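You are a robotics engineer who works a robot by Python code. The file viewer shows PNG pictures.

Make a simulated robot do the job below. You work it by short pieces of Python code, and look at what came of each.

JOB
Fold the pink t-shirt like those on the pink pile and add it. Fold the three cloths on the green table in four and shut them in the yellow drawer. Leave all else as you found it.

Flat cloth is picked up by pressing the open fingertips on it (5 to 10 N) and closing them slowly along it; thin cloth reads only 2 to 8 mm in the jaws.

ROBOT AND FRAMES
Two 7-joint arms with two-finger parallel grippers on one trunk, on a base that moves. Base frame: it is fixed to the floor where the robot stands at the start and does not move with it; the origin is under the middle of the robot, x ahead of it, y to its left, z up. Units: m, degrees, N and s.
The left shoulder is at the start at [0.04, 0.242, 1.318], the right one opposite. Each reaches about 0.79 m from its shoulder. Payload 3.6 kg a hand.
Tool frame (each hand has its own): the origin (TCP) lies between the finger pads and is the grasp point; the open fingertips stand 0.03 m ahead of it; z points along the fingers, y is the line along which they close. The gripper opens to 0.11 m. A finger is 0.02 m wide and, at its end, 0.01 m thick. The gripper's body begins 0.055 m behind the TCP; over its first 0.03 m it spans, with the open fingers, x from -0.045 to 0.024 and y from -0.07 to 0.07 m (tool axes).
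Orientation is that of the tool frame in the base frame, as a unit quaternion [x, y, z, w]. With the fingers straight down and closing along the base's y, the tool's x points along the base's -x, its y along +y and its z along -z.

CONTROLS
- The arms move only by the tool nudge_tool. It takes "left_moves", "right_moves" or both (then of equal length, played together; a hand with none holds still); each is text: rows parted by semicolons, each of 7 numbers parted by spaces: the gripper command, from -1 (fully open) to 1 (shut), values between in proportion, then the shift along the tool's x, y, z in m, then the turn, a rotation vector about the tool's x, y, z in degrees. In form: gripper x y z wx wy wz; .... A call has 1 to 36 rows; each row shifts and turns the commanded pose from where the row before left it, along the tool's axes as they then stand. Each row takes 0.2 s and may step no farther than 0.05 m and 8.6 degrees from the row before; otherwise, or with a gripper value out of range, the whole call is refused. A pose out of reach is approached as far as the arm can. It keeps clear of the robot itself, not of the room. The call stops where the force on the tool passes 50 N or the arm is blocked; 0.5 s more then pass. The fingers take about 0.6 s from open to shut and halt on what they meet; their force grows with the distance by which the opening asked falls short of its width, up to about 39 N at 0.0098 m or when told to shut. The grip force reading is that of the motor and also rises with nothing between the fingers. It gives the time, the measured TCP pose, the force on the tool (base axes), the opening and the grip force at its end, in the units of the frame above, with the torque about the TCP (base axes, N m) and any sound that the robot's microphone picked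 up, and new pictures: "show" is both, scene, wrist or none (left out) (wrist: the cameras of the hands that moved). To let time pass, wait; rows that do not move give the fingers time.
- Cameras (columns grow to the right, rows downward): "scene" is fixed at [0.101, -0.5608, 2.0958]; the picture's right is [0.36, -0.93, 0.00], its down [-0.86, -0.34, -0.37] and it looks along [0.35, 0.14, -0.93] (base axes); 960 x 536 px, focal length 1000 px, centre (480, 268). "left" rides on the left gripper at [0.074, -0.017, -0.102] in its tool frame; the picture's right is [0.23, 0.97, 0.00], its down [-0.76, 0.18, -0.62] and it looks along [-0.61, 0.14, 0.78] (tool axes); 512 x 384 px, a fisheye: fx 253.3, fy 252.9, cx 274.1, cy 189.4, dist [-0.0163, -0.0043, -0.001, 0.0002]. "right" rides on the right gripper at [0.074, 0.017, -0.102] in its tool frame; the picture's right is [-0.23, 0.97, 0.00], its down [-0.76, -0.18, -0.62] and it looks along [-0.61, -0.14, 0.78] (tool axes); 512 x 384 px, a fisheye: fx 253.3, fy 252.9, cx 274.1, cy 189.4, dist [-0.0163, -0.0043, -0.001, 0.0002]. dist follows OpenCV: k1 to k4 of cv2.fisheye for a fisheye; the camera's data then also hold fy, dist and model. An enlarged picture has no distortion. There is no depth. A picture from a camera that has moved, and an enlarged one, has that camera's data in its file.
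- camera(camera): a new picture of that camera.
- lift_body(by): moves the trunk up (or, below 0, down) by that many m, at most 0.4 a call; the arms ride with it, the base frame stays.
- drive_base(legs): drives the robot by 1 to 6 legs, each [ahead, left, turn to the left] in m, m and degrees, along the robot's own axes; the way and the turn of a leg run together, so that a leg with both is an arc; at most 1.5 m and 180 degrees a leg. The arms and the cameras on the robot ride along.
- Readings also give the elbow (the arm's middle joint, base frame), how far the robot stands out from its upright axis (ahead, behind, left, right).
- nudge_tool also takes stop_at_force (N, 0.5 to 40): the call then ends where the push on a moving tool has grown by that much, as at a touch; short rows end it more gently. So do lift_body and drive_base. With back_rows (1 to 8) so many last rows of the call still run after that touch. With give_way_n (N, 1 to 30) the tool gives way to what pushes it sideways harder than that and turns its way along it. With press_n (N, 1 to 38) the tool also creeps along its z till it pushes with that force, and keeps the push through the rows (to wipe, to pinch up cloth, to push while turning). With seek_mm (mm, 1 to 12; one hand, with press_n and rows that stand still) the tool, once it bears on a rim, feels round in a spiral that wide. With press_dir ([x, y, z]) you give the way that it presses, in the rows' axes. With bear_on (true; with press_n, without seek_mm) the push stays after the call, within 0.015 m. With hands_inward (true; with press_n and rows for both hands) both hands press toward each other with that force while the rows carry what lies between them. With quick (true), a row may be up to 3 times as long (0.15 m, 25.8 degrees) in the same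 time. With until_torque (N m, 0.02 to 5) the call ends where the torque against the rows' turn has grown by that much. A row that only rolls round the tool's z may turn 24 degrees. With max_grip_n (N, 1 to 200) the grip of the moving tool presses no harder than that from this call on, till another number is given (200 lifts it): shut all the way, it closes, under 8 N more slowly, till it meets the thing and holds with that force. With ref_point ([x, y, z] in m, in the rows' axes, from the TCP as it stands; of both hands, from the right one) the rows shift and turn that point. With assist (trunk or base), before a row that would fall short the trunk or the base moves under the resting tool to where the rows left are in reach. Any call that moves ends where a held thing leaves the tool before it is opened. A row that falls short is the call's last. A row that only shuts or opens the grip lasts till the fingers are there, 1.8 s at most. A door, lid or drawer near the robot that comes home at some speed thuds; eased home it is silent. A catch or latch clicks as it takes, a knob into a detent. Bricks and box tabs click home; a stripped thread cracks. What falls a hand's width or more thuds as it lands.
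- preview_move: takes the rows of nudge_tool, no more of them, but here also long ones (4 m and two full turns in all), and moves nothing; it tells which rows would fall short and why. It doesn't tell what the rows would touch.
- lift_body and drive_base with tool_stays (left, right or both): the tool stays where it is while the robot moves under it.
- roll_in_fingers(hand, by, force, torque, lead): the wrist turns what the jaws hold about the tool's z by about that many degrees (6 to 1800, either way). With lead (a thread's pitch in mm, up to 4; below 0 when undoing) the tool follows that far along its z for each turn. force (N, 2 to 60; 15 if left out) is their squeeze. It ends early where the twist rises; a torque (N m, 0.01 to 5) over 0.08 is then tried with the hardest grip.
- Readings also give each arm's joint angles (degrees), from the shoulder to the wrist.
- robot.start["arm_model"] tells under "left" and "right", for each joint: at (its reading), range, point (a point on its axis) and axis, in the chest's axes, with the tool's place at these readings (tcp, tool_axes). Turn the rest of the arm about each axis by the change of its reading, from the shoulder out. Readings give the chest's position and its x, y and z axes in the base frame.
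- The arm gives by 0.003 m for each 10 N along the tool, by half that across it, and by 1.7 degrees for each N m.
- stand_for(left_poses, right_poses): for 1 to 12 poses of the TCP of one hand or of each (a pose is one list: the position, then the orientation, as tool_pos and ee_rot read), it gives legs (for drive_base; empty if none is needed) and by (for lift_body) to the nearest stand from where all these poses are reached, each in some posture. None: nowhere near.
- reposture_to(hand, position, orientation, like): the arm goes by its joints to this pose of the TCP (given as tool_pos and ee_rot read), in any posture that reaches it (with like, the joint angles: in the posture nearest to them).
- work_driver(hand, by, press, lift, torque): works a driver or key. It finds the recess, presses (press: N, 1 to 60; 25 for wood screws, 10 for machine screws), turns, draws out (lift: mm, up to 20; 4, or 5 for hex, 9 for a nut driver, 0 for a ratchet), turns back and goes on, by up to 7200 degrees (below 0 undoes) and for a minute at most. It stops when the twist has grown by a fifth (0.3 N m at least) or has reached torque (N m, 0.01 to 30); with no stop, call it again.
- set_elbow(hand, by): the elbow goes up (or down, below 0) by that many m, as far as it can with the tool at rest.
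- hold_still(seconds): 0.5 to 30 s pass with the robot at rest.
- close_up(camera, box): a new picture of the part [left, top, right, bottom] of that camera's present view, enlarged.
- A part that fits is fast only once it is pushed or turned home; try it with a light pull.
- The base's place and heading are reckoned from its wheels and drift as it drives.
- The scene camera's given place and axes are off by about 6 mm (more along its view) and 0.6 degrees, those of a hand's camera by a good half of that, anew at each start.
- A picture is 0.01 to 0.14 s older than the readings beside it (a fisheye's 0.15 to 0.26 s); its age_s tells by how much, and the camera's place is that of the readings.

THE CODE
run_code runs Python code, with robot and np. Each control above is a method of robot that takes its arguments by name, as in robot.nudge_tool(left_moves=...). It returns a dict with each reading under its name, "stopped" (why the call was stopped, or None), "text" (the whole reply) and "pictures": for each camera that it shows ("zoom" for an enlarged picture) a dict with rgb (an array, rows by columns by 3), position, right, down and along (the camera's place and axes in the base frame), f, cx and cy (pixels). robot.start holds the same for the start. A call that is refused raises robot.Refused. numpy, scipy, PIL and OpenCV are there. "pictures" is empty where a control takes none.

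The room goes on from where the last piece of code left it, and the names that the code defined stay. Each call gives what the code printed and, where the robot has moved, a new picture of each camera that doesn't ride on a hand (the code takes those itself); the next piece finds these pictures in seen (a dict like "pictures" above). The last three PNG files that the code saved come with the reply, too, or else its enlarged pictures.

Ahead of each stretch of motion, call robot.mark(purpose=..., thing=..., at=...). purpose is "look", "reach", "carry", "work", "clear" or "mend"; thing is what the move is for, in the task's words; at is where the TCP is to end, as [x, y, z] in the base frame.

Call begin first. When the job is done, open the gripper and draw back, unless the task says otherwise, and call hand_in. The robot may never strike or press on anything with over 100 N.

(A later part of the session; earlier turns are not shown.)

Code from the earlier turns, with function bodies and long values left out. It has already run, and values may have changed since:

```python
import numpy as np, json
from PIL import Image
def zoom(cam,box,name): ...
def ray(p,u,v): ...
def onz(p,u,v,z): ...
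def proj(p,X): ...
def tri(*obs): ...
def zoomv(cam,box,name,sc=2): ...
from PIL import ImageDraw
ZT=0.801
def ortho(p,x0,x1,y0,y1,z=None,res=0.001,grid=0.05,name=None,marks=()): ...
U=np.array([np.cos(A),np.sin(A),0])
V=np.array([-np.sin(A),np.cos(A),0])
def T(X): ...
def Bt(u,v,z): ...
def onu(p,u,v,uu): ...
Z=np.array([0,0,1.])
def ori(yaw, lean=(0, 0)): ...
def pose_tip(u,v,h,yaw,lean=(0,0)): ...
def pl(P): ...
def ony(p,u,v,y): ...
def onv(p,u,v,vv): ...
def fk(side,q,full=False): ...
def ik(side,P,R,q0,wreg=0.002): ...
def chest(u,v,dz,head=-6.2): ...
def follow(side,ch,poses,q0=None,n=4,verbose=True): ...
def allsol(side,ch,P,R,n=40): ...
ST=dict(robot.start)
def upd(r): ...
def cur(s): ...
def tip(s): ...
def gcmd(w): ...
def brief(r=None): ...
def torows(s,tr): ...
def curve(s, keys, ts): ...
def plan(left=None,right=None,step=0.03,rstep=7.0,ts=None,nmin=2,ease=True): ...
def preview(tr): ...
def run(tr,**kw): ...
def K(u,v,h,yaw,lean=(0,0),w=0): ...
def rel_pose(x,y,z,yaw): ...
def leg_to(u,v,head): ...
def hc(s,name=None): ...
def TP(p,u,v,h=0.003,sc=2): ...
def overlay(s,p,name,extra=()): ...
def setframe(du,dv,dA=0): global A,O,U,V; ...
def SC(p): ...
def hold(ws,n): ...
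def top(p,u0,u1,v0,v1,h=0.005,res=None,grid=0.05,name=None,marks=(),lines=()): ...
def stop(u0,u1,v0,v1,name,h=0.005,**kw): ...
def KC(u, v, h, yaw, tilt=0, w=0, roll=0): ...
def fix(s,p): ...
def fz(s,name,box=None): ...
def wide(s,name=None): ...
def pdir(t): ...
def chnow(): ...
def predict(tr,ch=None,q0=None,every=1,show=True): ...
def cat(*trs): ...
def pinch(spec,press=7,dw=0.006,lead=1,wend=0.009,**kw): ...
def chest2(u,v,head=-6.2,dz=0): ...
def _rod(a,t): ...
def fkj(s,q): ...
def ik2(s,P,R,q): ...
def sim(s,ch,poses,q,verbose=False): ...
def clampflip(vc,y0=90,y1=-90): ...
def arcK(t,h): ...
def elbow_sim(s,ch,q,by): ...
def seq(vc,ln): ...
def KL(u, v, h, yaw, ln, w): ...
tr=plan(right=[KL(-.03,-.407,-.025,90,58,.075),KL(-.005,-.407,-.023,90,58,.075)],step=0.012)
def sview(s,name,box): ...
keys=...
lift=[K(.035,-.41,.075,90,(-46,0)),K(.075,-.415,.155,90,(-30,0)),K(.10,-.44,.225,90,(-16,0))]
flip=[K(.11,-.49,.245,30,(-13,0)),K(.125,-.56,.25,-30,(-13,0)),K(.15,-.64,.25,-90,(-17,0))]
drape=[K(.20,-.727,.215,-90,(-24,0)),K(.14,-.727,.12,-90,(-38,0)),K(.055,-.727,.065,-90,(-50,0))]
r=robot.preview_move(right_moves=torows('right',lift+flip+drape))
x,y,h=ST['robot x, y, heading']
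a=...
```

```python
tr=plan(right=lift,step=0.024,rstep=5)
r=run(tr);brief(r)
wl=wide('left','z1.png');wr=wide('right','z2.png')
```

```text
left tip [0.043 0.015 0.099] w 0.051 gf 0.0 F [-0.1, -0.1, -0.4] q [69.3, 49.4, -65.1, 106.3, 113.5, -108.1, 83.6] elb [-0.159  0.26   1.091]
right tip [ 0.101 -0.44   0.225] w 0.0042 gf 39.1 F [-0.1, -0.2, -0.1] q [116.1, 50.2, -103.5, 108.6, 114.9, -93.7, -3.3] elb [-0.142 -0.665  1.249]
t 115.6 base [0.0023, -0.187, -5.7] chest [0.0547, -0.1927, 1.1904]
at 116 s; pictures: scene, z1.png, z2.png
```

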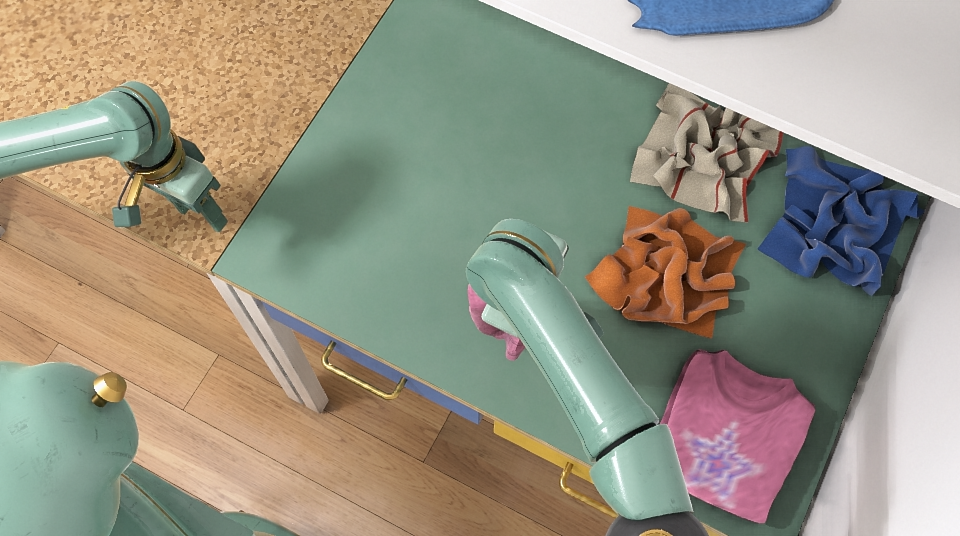

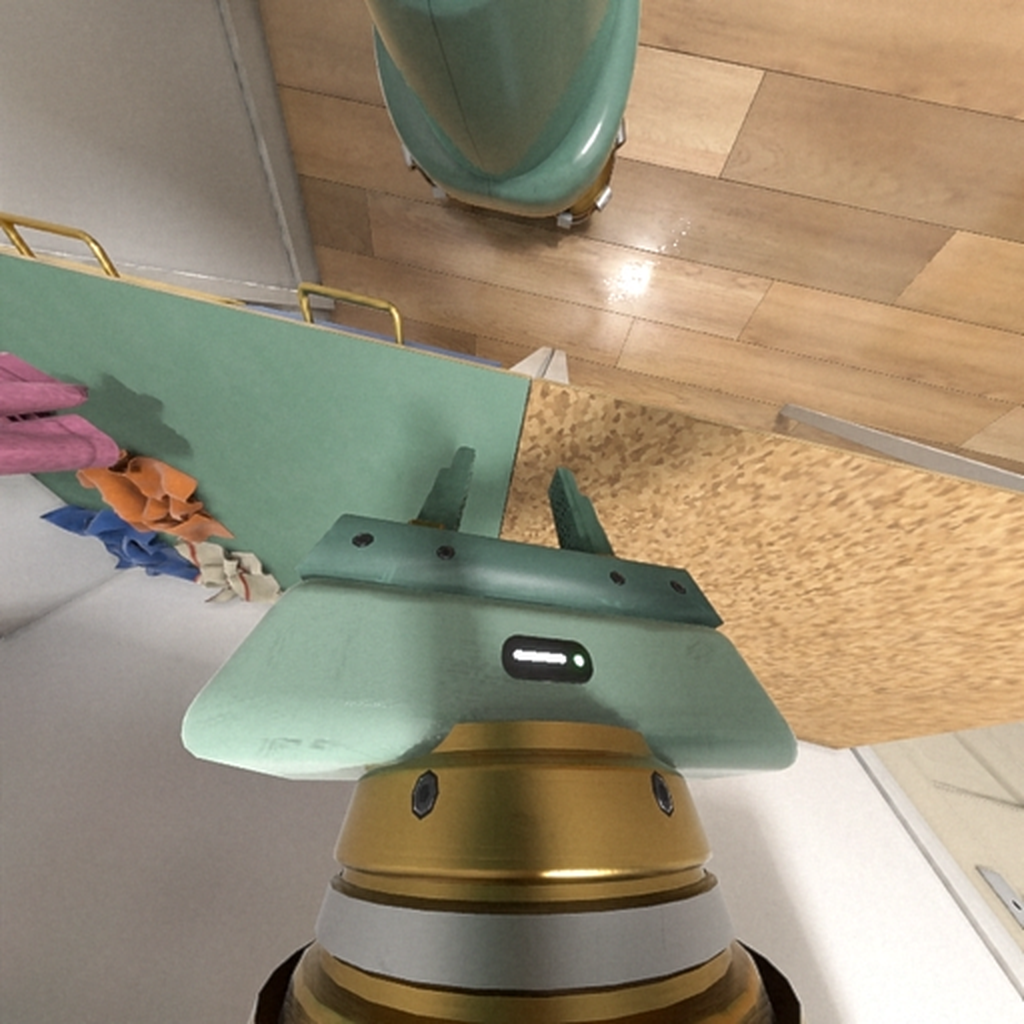

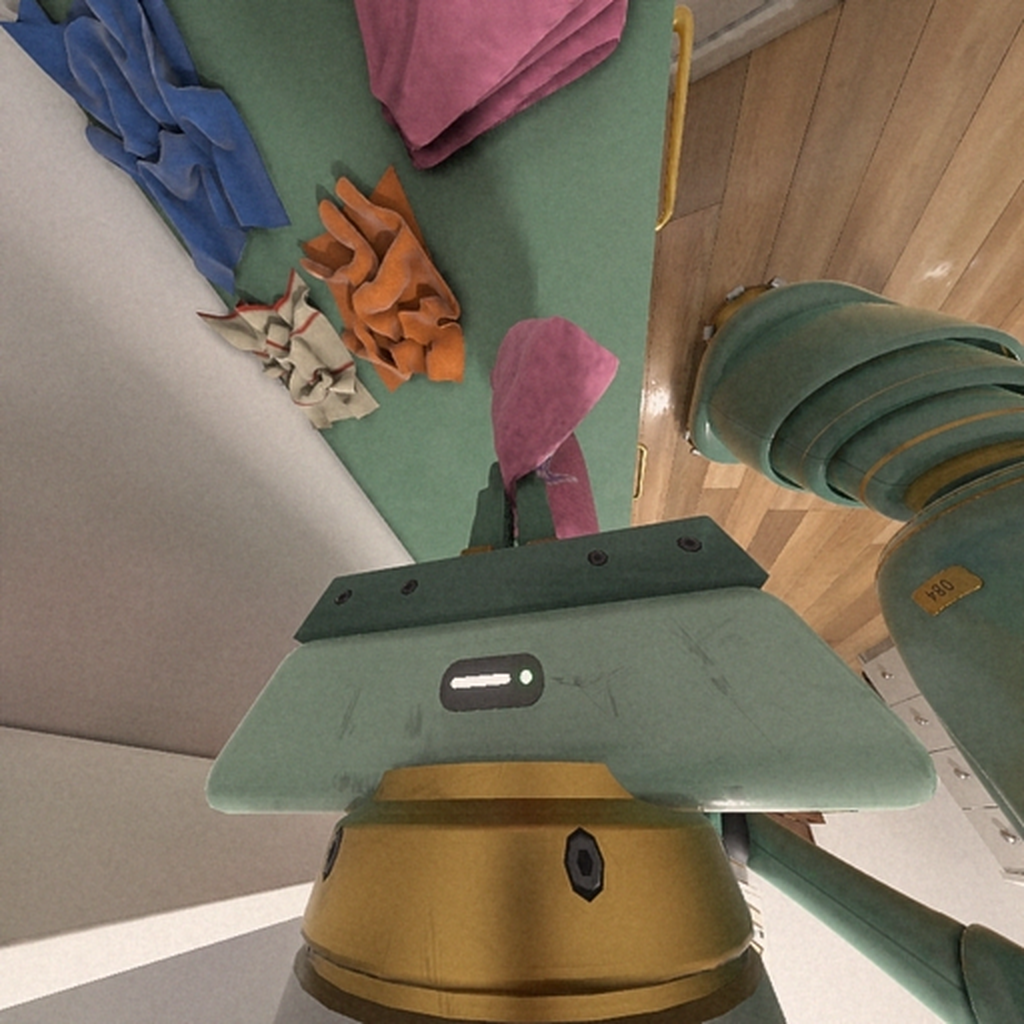

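```python
tr=plan(right=[K(.115,-.49,.25,30,(-12,0)),K(.135,-.56,.255,-30,(-12,0)),K(.175,-.65,.255,-80,(-18,0)),K(.225,-.725,.24,-90,(-26,0))],step=0.025,rstep=7.5,ts=[0,.28,.56,.82,1])
print(len(tr['right']));pv=preview(tr)
if 'every row is in reach' in pv['text']:
    r=run(tr);brief(r)
    wl=wide('left','z1.png');wr=wide('right','z2.png')
    ps=sview('right','z3.png',[620,220,900,536])
```

```text
28
every row is in reach
left tip [0.042 0.015 0.099] w 0.051 gf 0.1 F [-0.1, 0.1, -0.6] q [69.4, 49.5, -65.1, 106.3, 113.6, -108.2, 83.7] elb [-0.159  0.26   1.091]
right tip [ 0.224 -0.725  0.238] w 0.0039 gf 39.1 F [-0.1, 0.2, 0.5] q [118.4, 54.2, -118.7, 54.2, 127.7, -71.9, 106.6] elb [-0.159 -0.682  1.244]
t 122.8 base [0.0023, -0.187, -5.7] chest [0.0547, -0.1928, 1.19]
at 124 s; pictures: scene, z1.png, z2.png, z3.png
```

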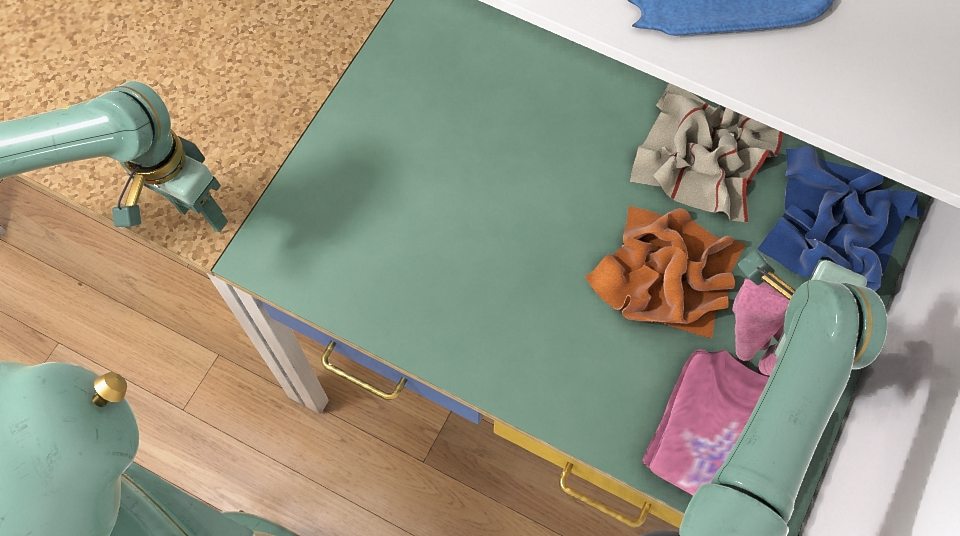

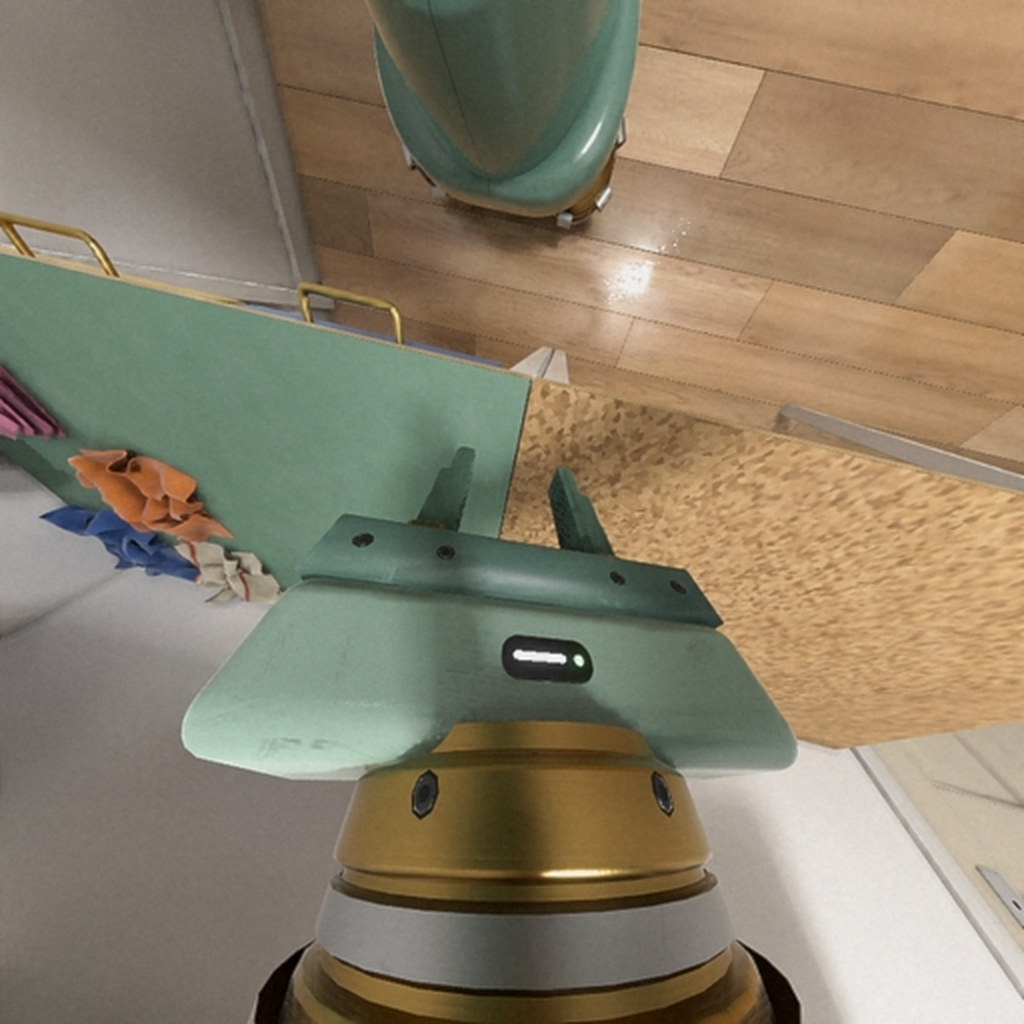

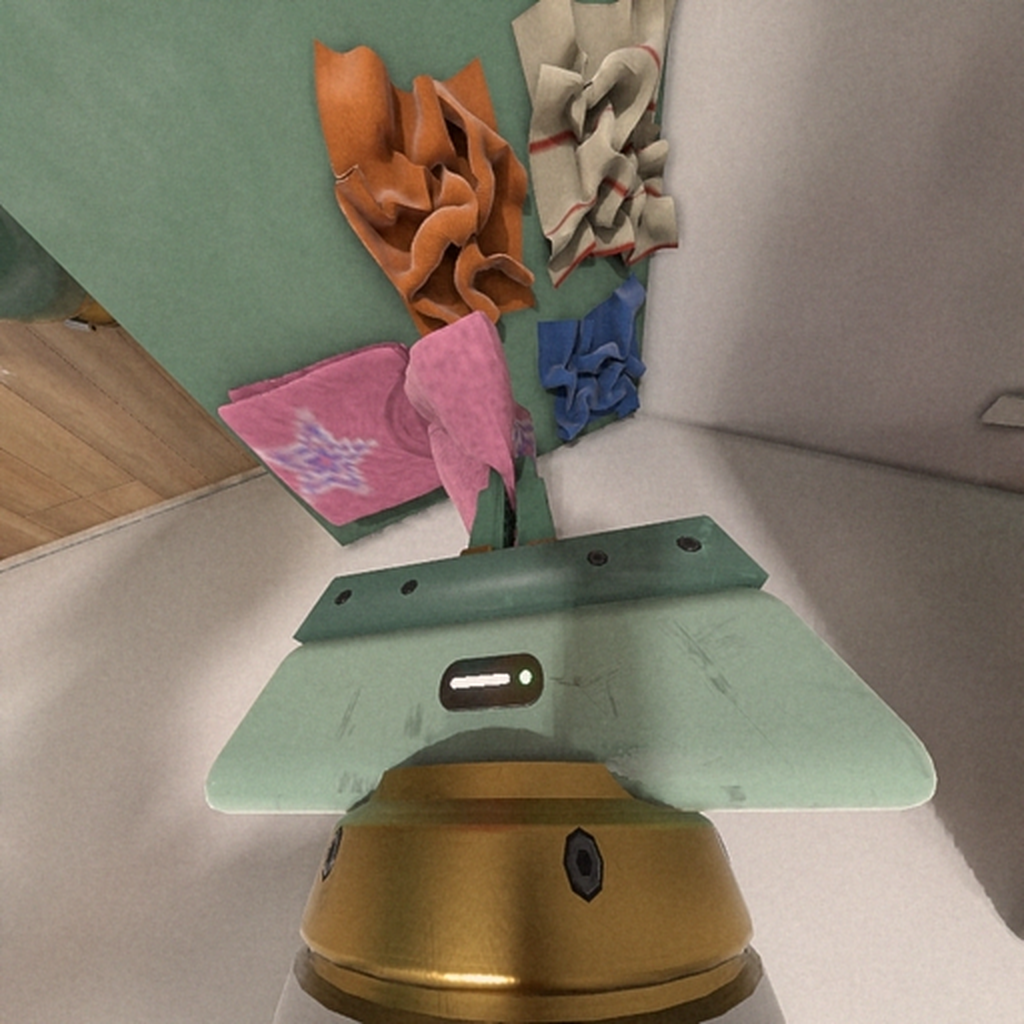

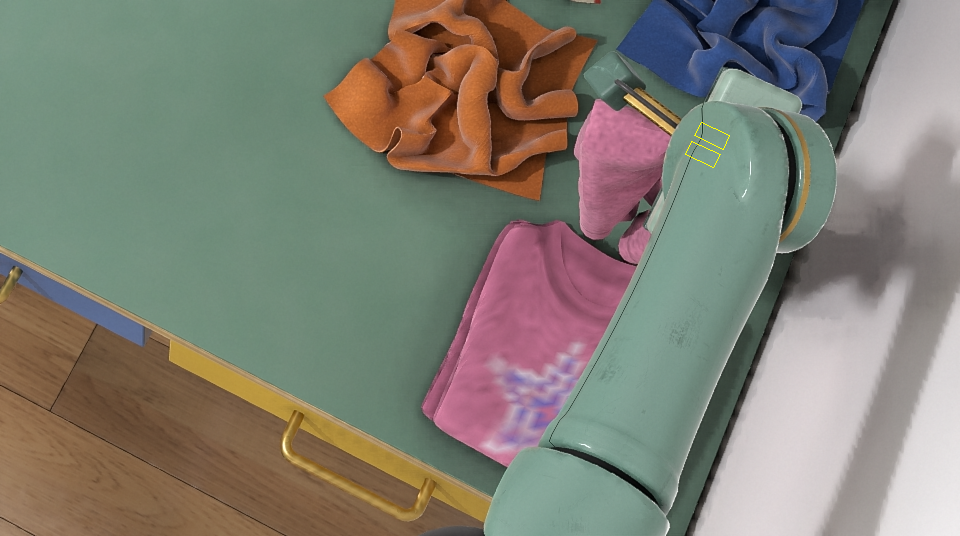

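```python
cr=fz('right','z1.png',[130,10,330,210])
for n,uv in dict(nearL=(219,408),nearR=(337,526),farL=(400,347)).items(): print(n,TP(wr,*uv,h=.036))
print('table corner',TP(wr,343,546,h=0),'edge',TP(wr,0,207,h=0),'blueNL',TP(wr,538,321,h=0.002),'orFR',TP(wr,537,309,h=.002),'grayNR',TP(wr,556,287,h=.002))
p=robot.close_up(camera='scene',box=[700,250,820,390])['pictures']['zoom'];Image.fromarray(p['rgb']).save('z2.png')
cl=fz('left','z3.png',[0,40,60,160])
```

```text
nearL [ 0.035 -0.653]
nearR [ 0.04  -0.805]
farL [ 0.207 -0.647]
table corner [ 0.011 -0.856] edge [ 0.006 -0.519] blueNL [ 0.396 -0.661] orFR [ 0.396 -0.648] grayNR [ 0.429 -0.631]
at 125 s; pictures: z1.png, z2.png, z3.png
```

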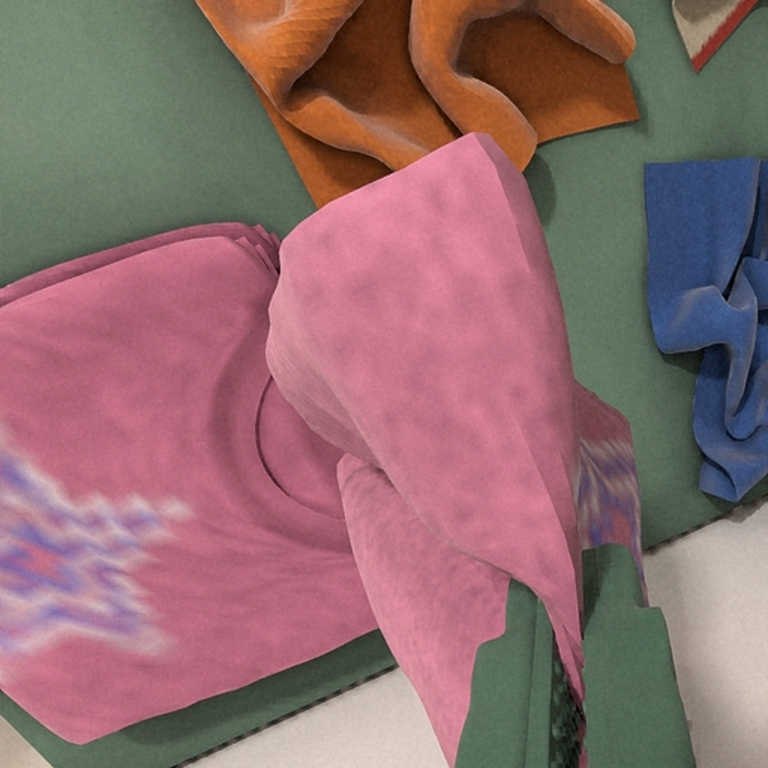

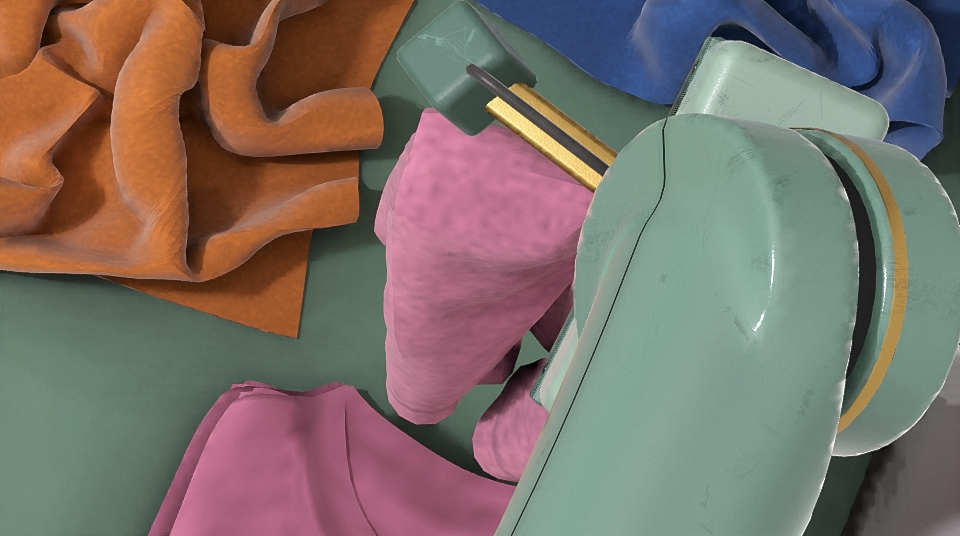

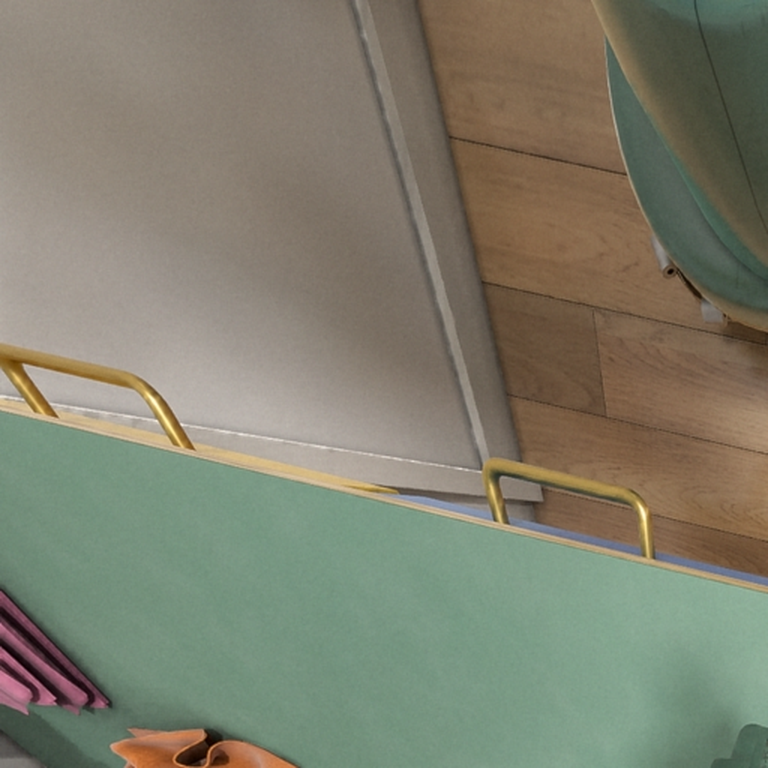

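```python
pz=SC(p)
def TT(*o):
    X,e=tri(*o);t=T(X);return [t[0],t[1],round(t[2]-ZT,3)],e
print('top corner',TT((pz,428,112),(cr,478/1.5,133/1.5)))
for a in [(270,345),(285,385),(283,245),(330,440)]: print('lobeL',a,TT((pz,430,422),(cr,a[0]/1.5,a[1]/1.5)))
for a in [(345,460),(340,490)]: print('lobeR',a,TT((pz,485,460),(cr,a[0]/1.5,a[1]/1.5)),TT((pz,520,368),(cr,a[0]/1.5,a[1]/1.5)))
```

```text
top corner ([np.float64(0.226), np.float64(-0.647), np.float64(0.233)], [0.0036, 0.0036])
lobeL (270, 345) ([np.float64(0.193), np.float64(-0.689), np.float64(0.084)], [0.0126, 0.0126])
lobeL (285, 385) ([np.float64(0.193), np.float64(-0.696), np.float64(0.081)], [0.0063, 0.0063])
lobeL (283, 245) ([np.float64(0.201), np.float64(-0.676), np.float64(0.088)], [0.0266, 0.0266])
lobeL (330, 440) ([np.float64(0.198), np.float64(-0.707), np.float64(0.076)], [0.005, 0.005])
lobeR (345, 460) ([np.float64(0.203), np.float64(-0.727), np.float64(0.048)], [0.0004, 0.0004]) ([np.float64(0.199), np.float64(-0.71), np.float64(0.139)], [0.0046, 0.0046])
lobeR (340, 490) ([np.float64(0.193), np.float64(-0.727), np.float64(0.077)], [0.0037, 0.0037]) ([np.float64(0.192), np.float64(-0.71), np.float64(0.157)], [0.0021, 0.0021])
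at 125 s; pictures: none, as the robot has not moved
```

```python
def KD(u,v,h,zdir,xhint,w):
    z=zdir[0]*U+zdir[1]*V+zdir[2]*Z;z/=np.linalg.norm(z)
    x=xhint[0]*U+xhint[1]*V+xhint[2]*Z;x=x-z*(x@z);x/=np.linalg.norm(x)
    R=np.stack([x,np.cross(z,x),z],1);return Bt(u,v,ZT+h)-0.03*z,R,w
robot.mark(purpose='mend',thing='pink t-shirt',at=Bt(.04,-.68,1.085).tolist())
tr=plan(right=[K(.03,-.68,.255,-90,(18,0))],left=[KD(.0,-.25,.14,(0.1,-1,-.35),(-1,0,0),.051)],step=0.025,rstep=6)
predict(tr);pv=preview(tr)
if 'every row is in reach' in pv['text']:
    r=run(tr);brief(r)
    cl=fz('left','z1.png',[170,20,370,220]);cr=fz('right','z2.png',[150,10,400,230])
```

```text
left end q [ 37.  29. -47. 111.  98. -56.  61.] maxerr [0. 0.] elbow v min 0.171 z 0.95..1.09 u max -0.16 end elbow [-0.205  0.171  0.948] wrist end [-0.021 -0.043  1.013] z max 1.12
right end q [ 137.   55. -139.   73.  161. -125.  141.] maxerr [0. 0.] elbow v min -0.690 z 1.25..1.29 u max -0.16 end elbow [-0.19  -0.689  1.291] wrist end [ 0.098 -0.68   1.265] z max 1.27
every row is in reach
left tip [ 0.   -0.25  0.14] w 0.051 gf 0.1 F [-0.6, -0.4, -0.4] q [38.0, 29.1, -47.6, 111.1, 97.8, -54.9, 61.5] elb [-0.203  0.173  0.951]
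right tip [ 0.03  -0.68   0.256] w 0.0039 gf 38.5 F [0.1, -0.3, 0.1] q [131.9, 58.4, -128.3, 72.9, 160.1, -131.8, 147.3] elb [-0.192 -0.697  1.273]
t 128.1 base [0.0023, -0.187, -5.7] chest [0.0549, -0.1931, 1.1898]
at 129 s; pictures: scene, z1.png, z2.png
```

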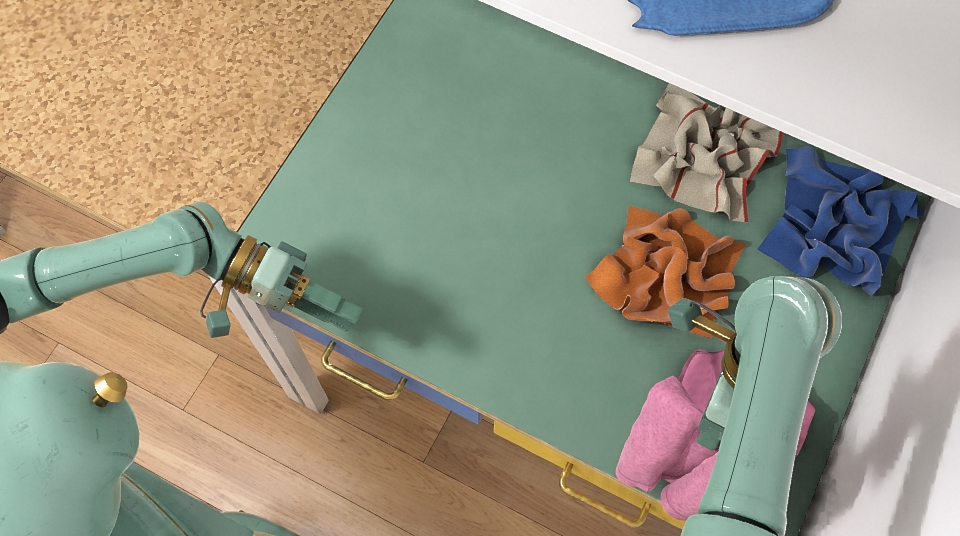

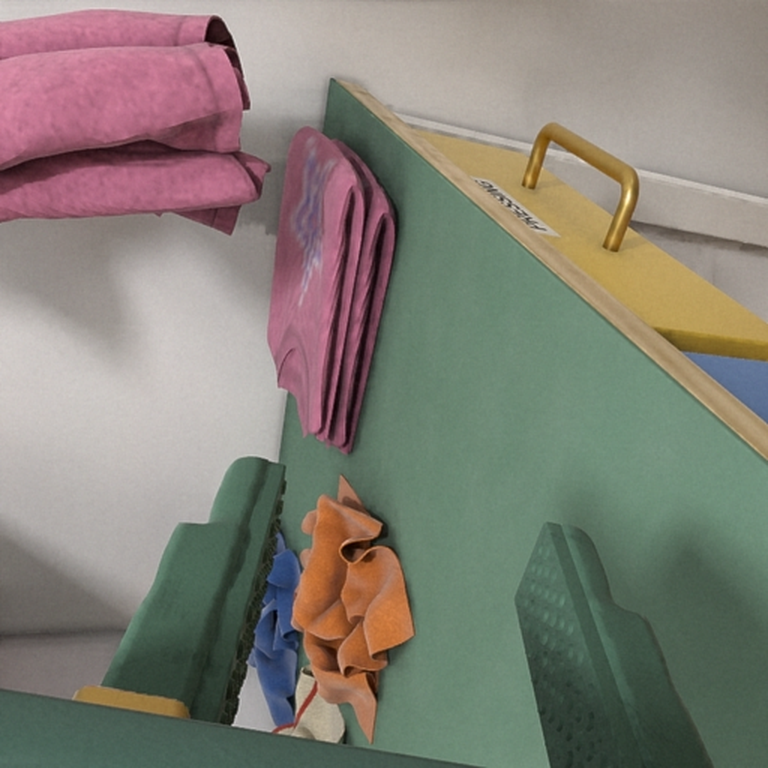

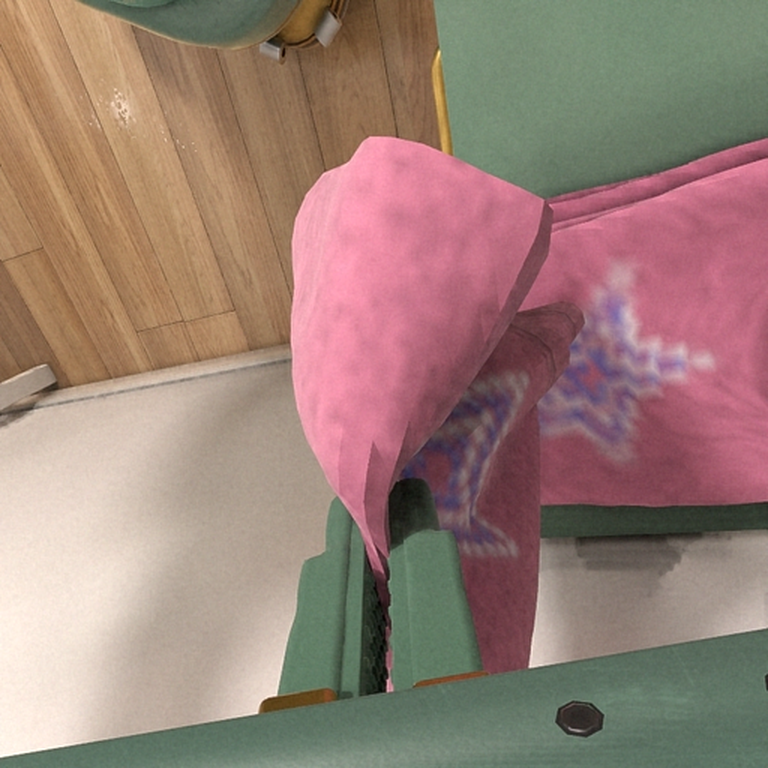

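```python
p=robot.close_up(camera='left',box=[60,0,260,120])['pictures']['zoom'];cl=fix('left',p)
Image.fromarray(np.rot90(p['rgb'],-1)).resize((1000,1000),Image.LANCZOS).save('z1.png')
p=robot.close_up(camera='scene',box=[590,350,760,536])['pictures']['zoom'];pz=SC(p);Image.fromarray(p['rgb']).resize((1440,804),Image.LANCZOS).save('z2.png')
```

```text
at 129 s; pictures: z1.png, z2.png
```

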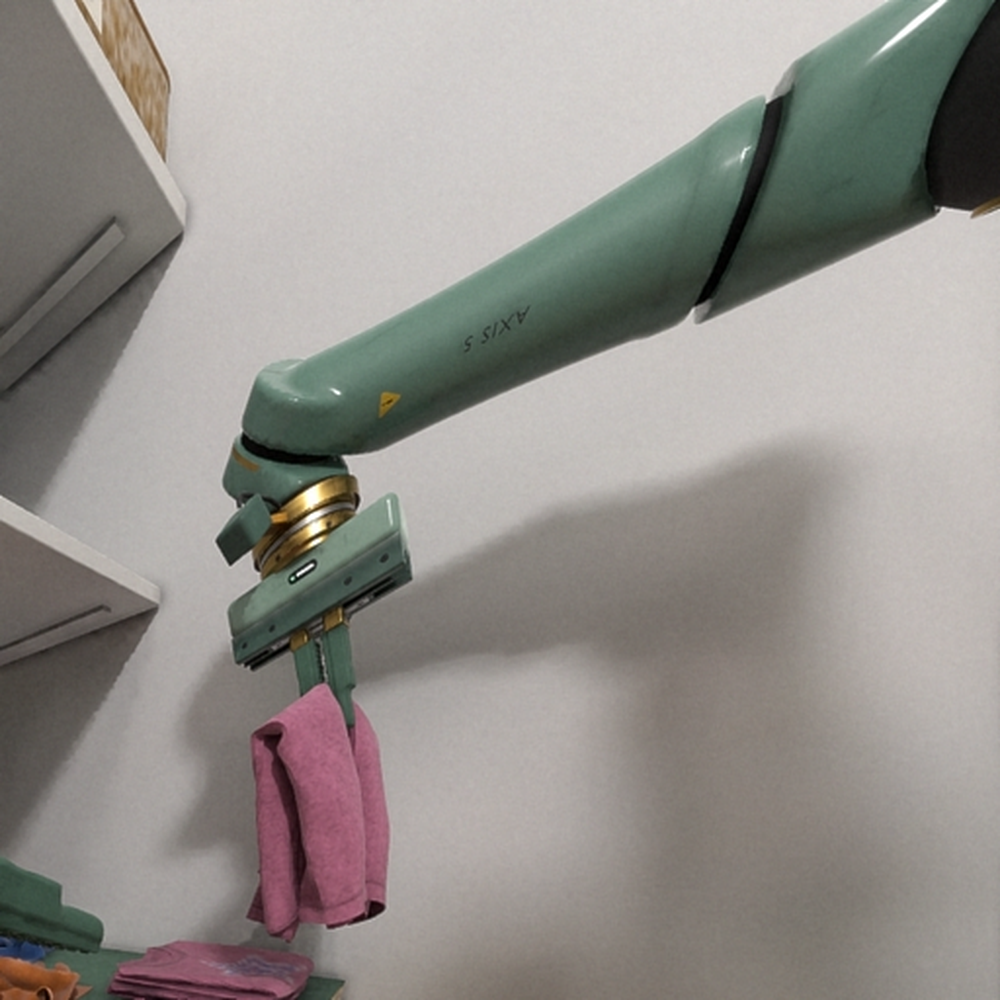

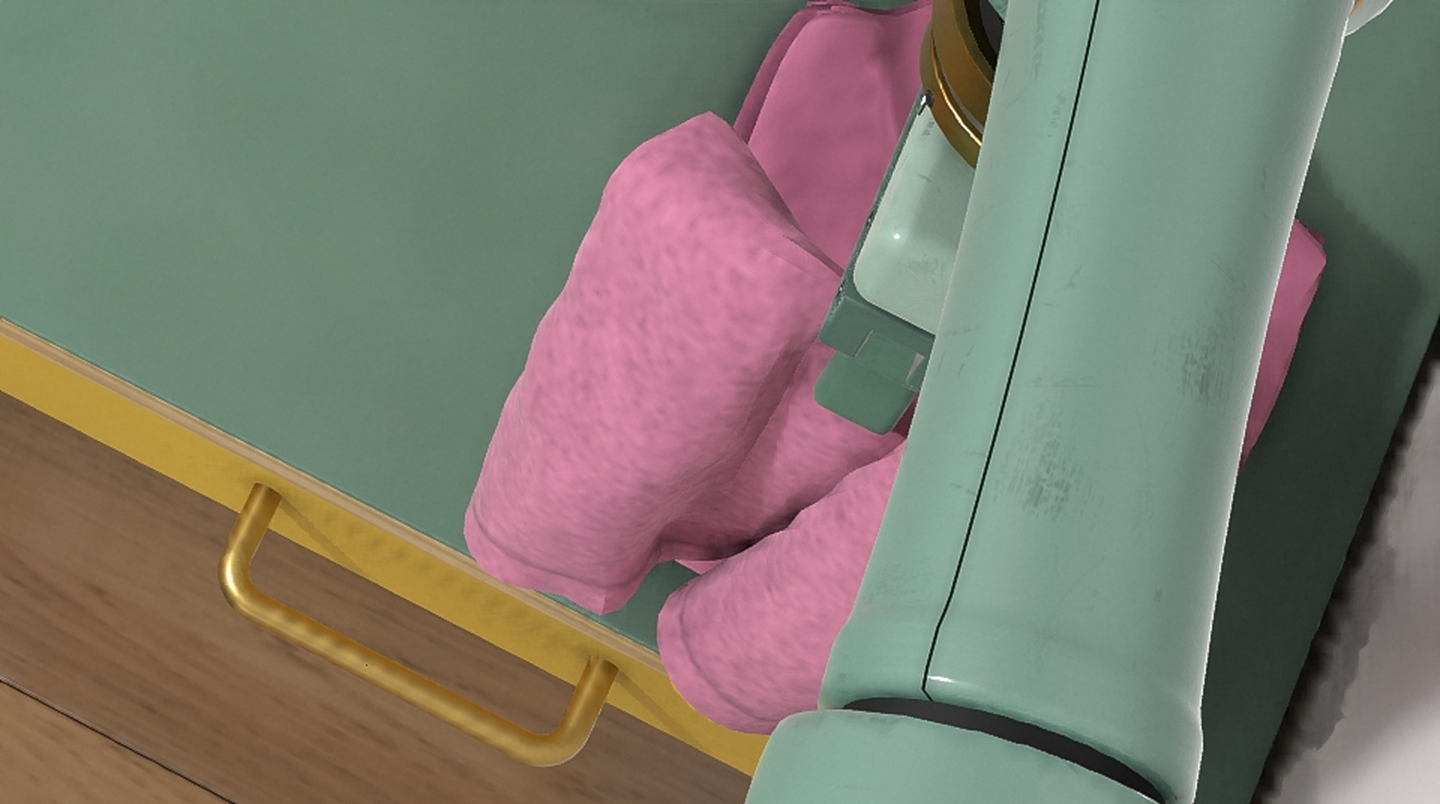

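```python
robot.mark(purpose='carry',thing='pink t-shirt',at=Bt(.045,-.728,.895).tolist())
tr=plan(right=[K(.14,-.715,.255,-90,(-5,0)),K(.228,-.728,.238,-90,(-24,0))],step=0.024,rstep=5)
predict(tr);pv=preview(tr)
if 'every row is in reach' in pv['text']:
    r=run(tr);brief(r)
def side(name,box=[100,0,330,170]):
    p=robot.close_up(camera='left',box=box)['pictures']['zoom']
    Image.fromarray(np.rot90(p['rgb'],-1)).resize((1000,1000),Image.LANCZOS).save(name);return fix('left',p)
cl=side('z1.png',[130,60,290,220])
```

```text
right end q [ 113.   52. -110.   48.  127.  -78.  106.] maxerr [0. 0.] elbow v min -0.696 z 1.23..1.27 u max -0.14 end elbow [-0.145 -0.673  1.233] wrist end [ 0.139 -0.728  1.24 ] z max 1.28
every row is in reach
left tip [ 0.   -0.25  0.14] w 0.051 gf 0.1 F [-0.6, -0.6, -0.3] q [38.0, 29.1, -47.6, 111.1, 97.9, -54.9, 61.5] elb [-0.203  0.173  0.951]
right tip [ 0.227 -0.727  0.238] w 0.0039 gf 39.3 F [0.0, 0.0, 0.4] q [111.4, 52.3, -105.5, 47.7, 124.6, -80.7, 107.1] elb [-0.145 -0.673  1.228]
t 132.6 base [0.0023, -0.187, -5.7] chest [0.0549, -0.193, 1.1897]
at 133 s; pictures: scene, z1.png
```

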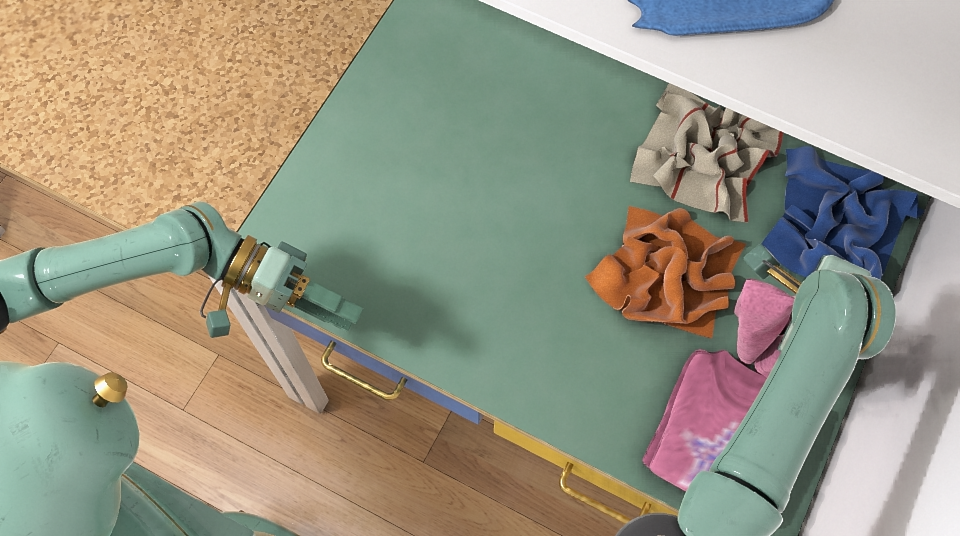

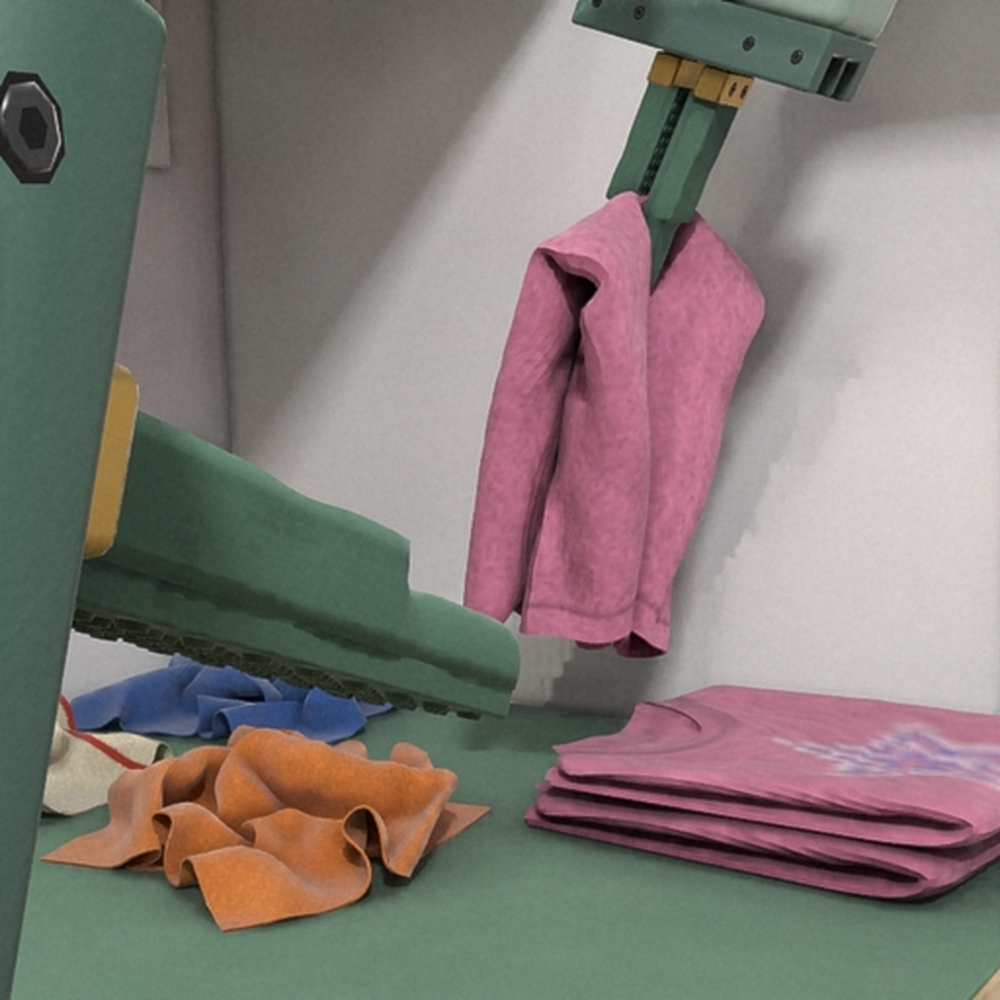

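```python
tr=plan(right=[K(.218,-.728,.198,-90,(-27,0)),K(.18,-.728,.162,-90,(-34,0)),K(.125,-.728,.118,-90,(-42,0))],step=0.016,rstep=4)
predict(tr);pv=preview(tr)
if 'every row is in reach' in pv['text']:
    r=run(tr);brief(r)
    cl=side('z1.png',[150,30,290,190]);cr=fz('right','z2.png',[130,10,420,250])
```

```text
right end q [ 100.   84. -111.   95.   83.  -35.  120.] maxerr [0. 0.] elbow v min -0.752 z 1.18..1.22 u max -0.15 end elbow [-0.294 -0.752  1.179] wrist end [-0.022 -0.728  1.082] z max 1.23
every row is in reach
left tip [ 0.   -0.25  0.14] w 0.051 gf 0.1 F [-0.6, -0.5, -0.3] q [37.9, 29.1, -47.6, 111.0, 97.9, -54.9, 61.3] elb [-0.203  0.173  0.951]
right tip [ 0.126 -0.727  0.118] w 0.0039 gf 39.2 F [0.1, -0.3, 0.7] q [101.1, 83.9, -112.4, 94.7, 82.0, -34.4, 120.8] elb [-0.294 -0.751  1.18 ]
t 137.0 base [0.0023, -0.187, -5.7] chest [0.0546, -0.193, 1.1903]
at 138 s; pictures: scene, z1.png, z2.png
```

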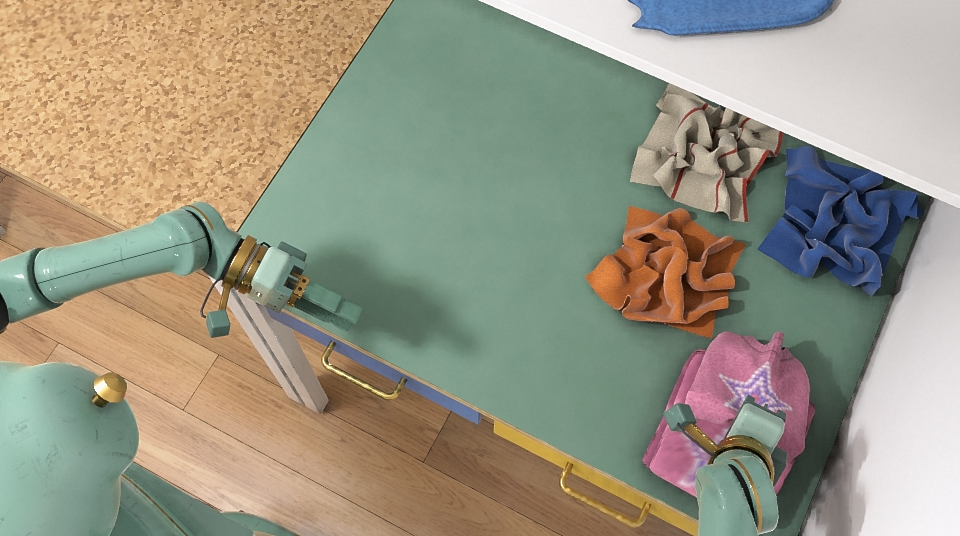

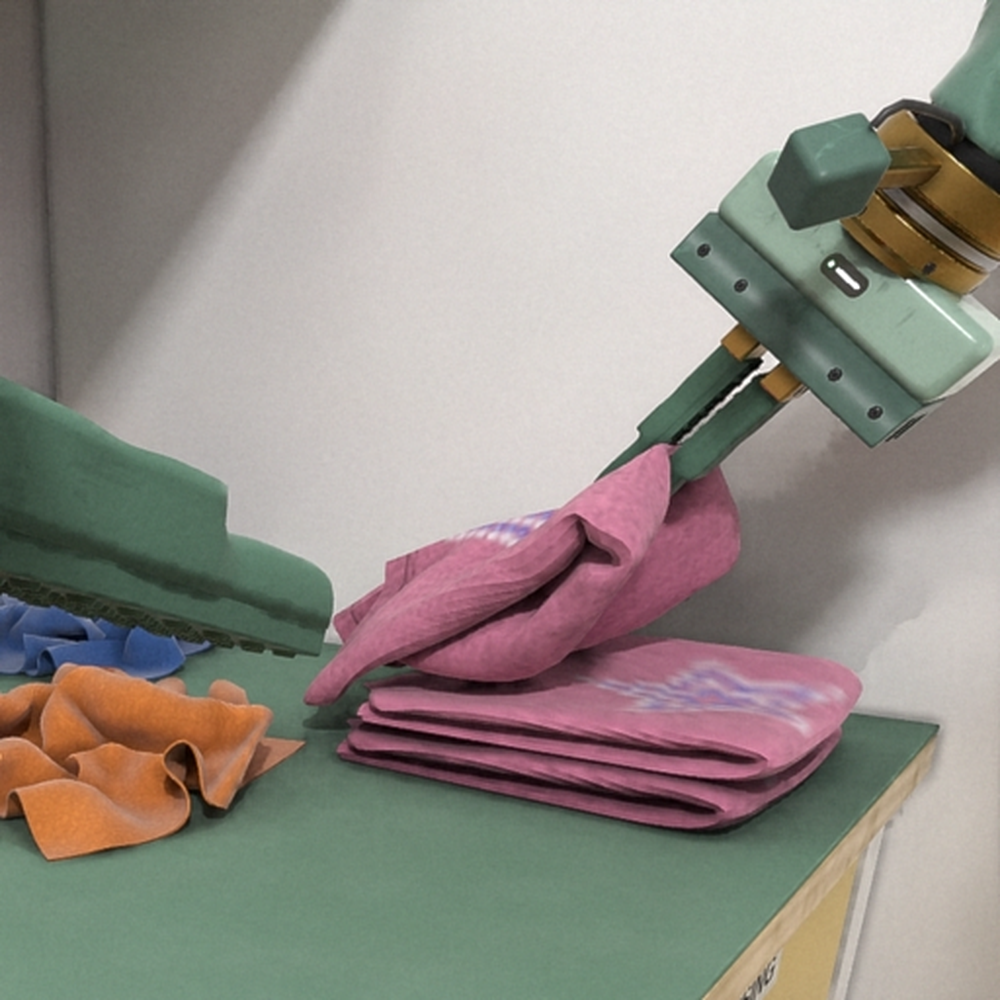

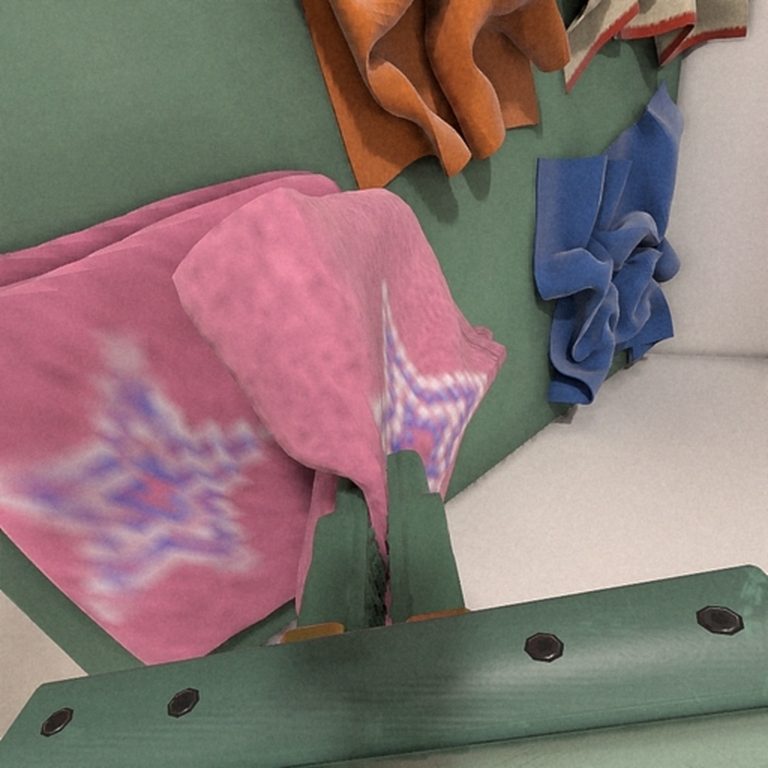

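```python
ps=stop(-0.03,0.33,-0.9,-0.55,'z1.png',h=.06)
ps=sview('right','z2.png',[660,310,860,500])
```

```text
at 141 s; pictures: z1.png, z2.png
```

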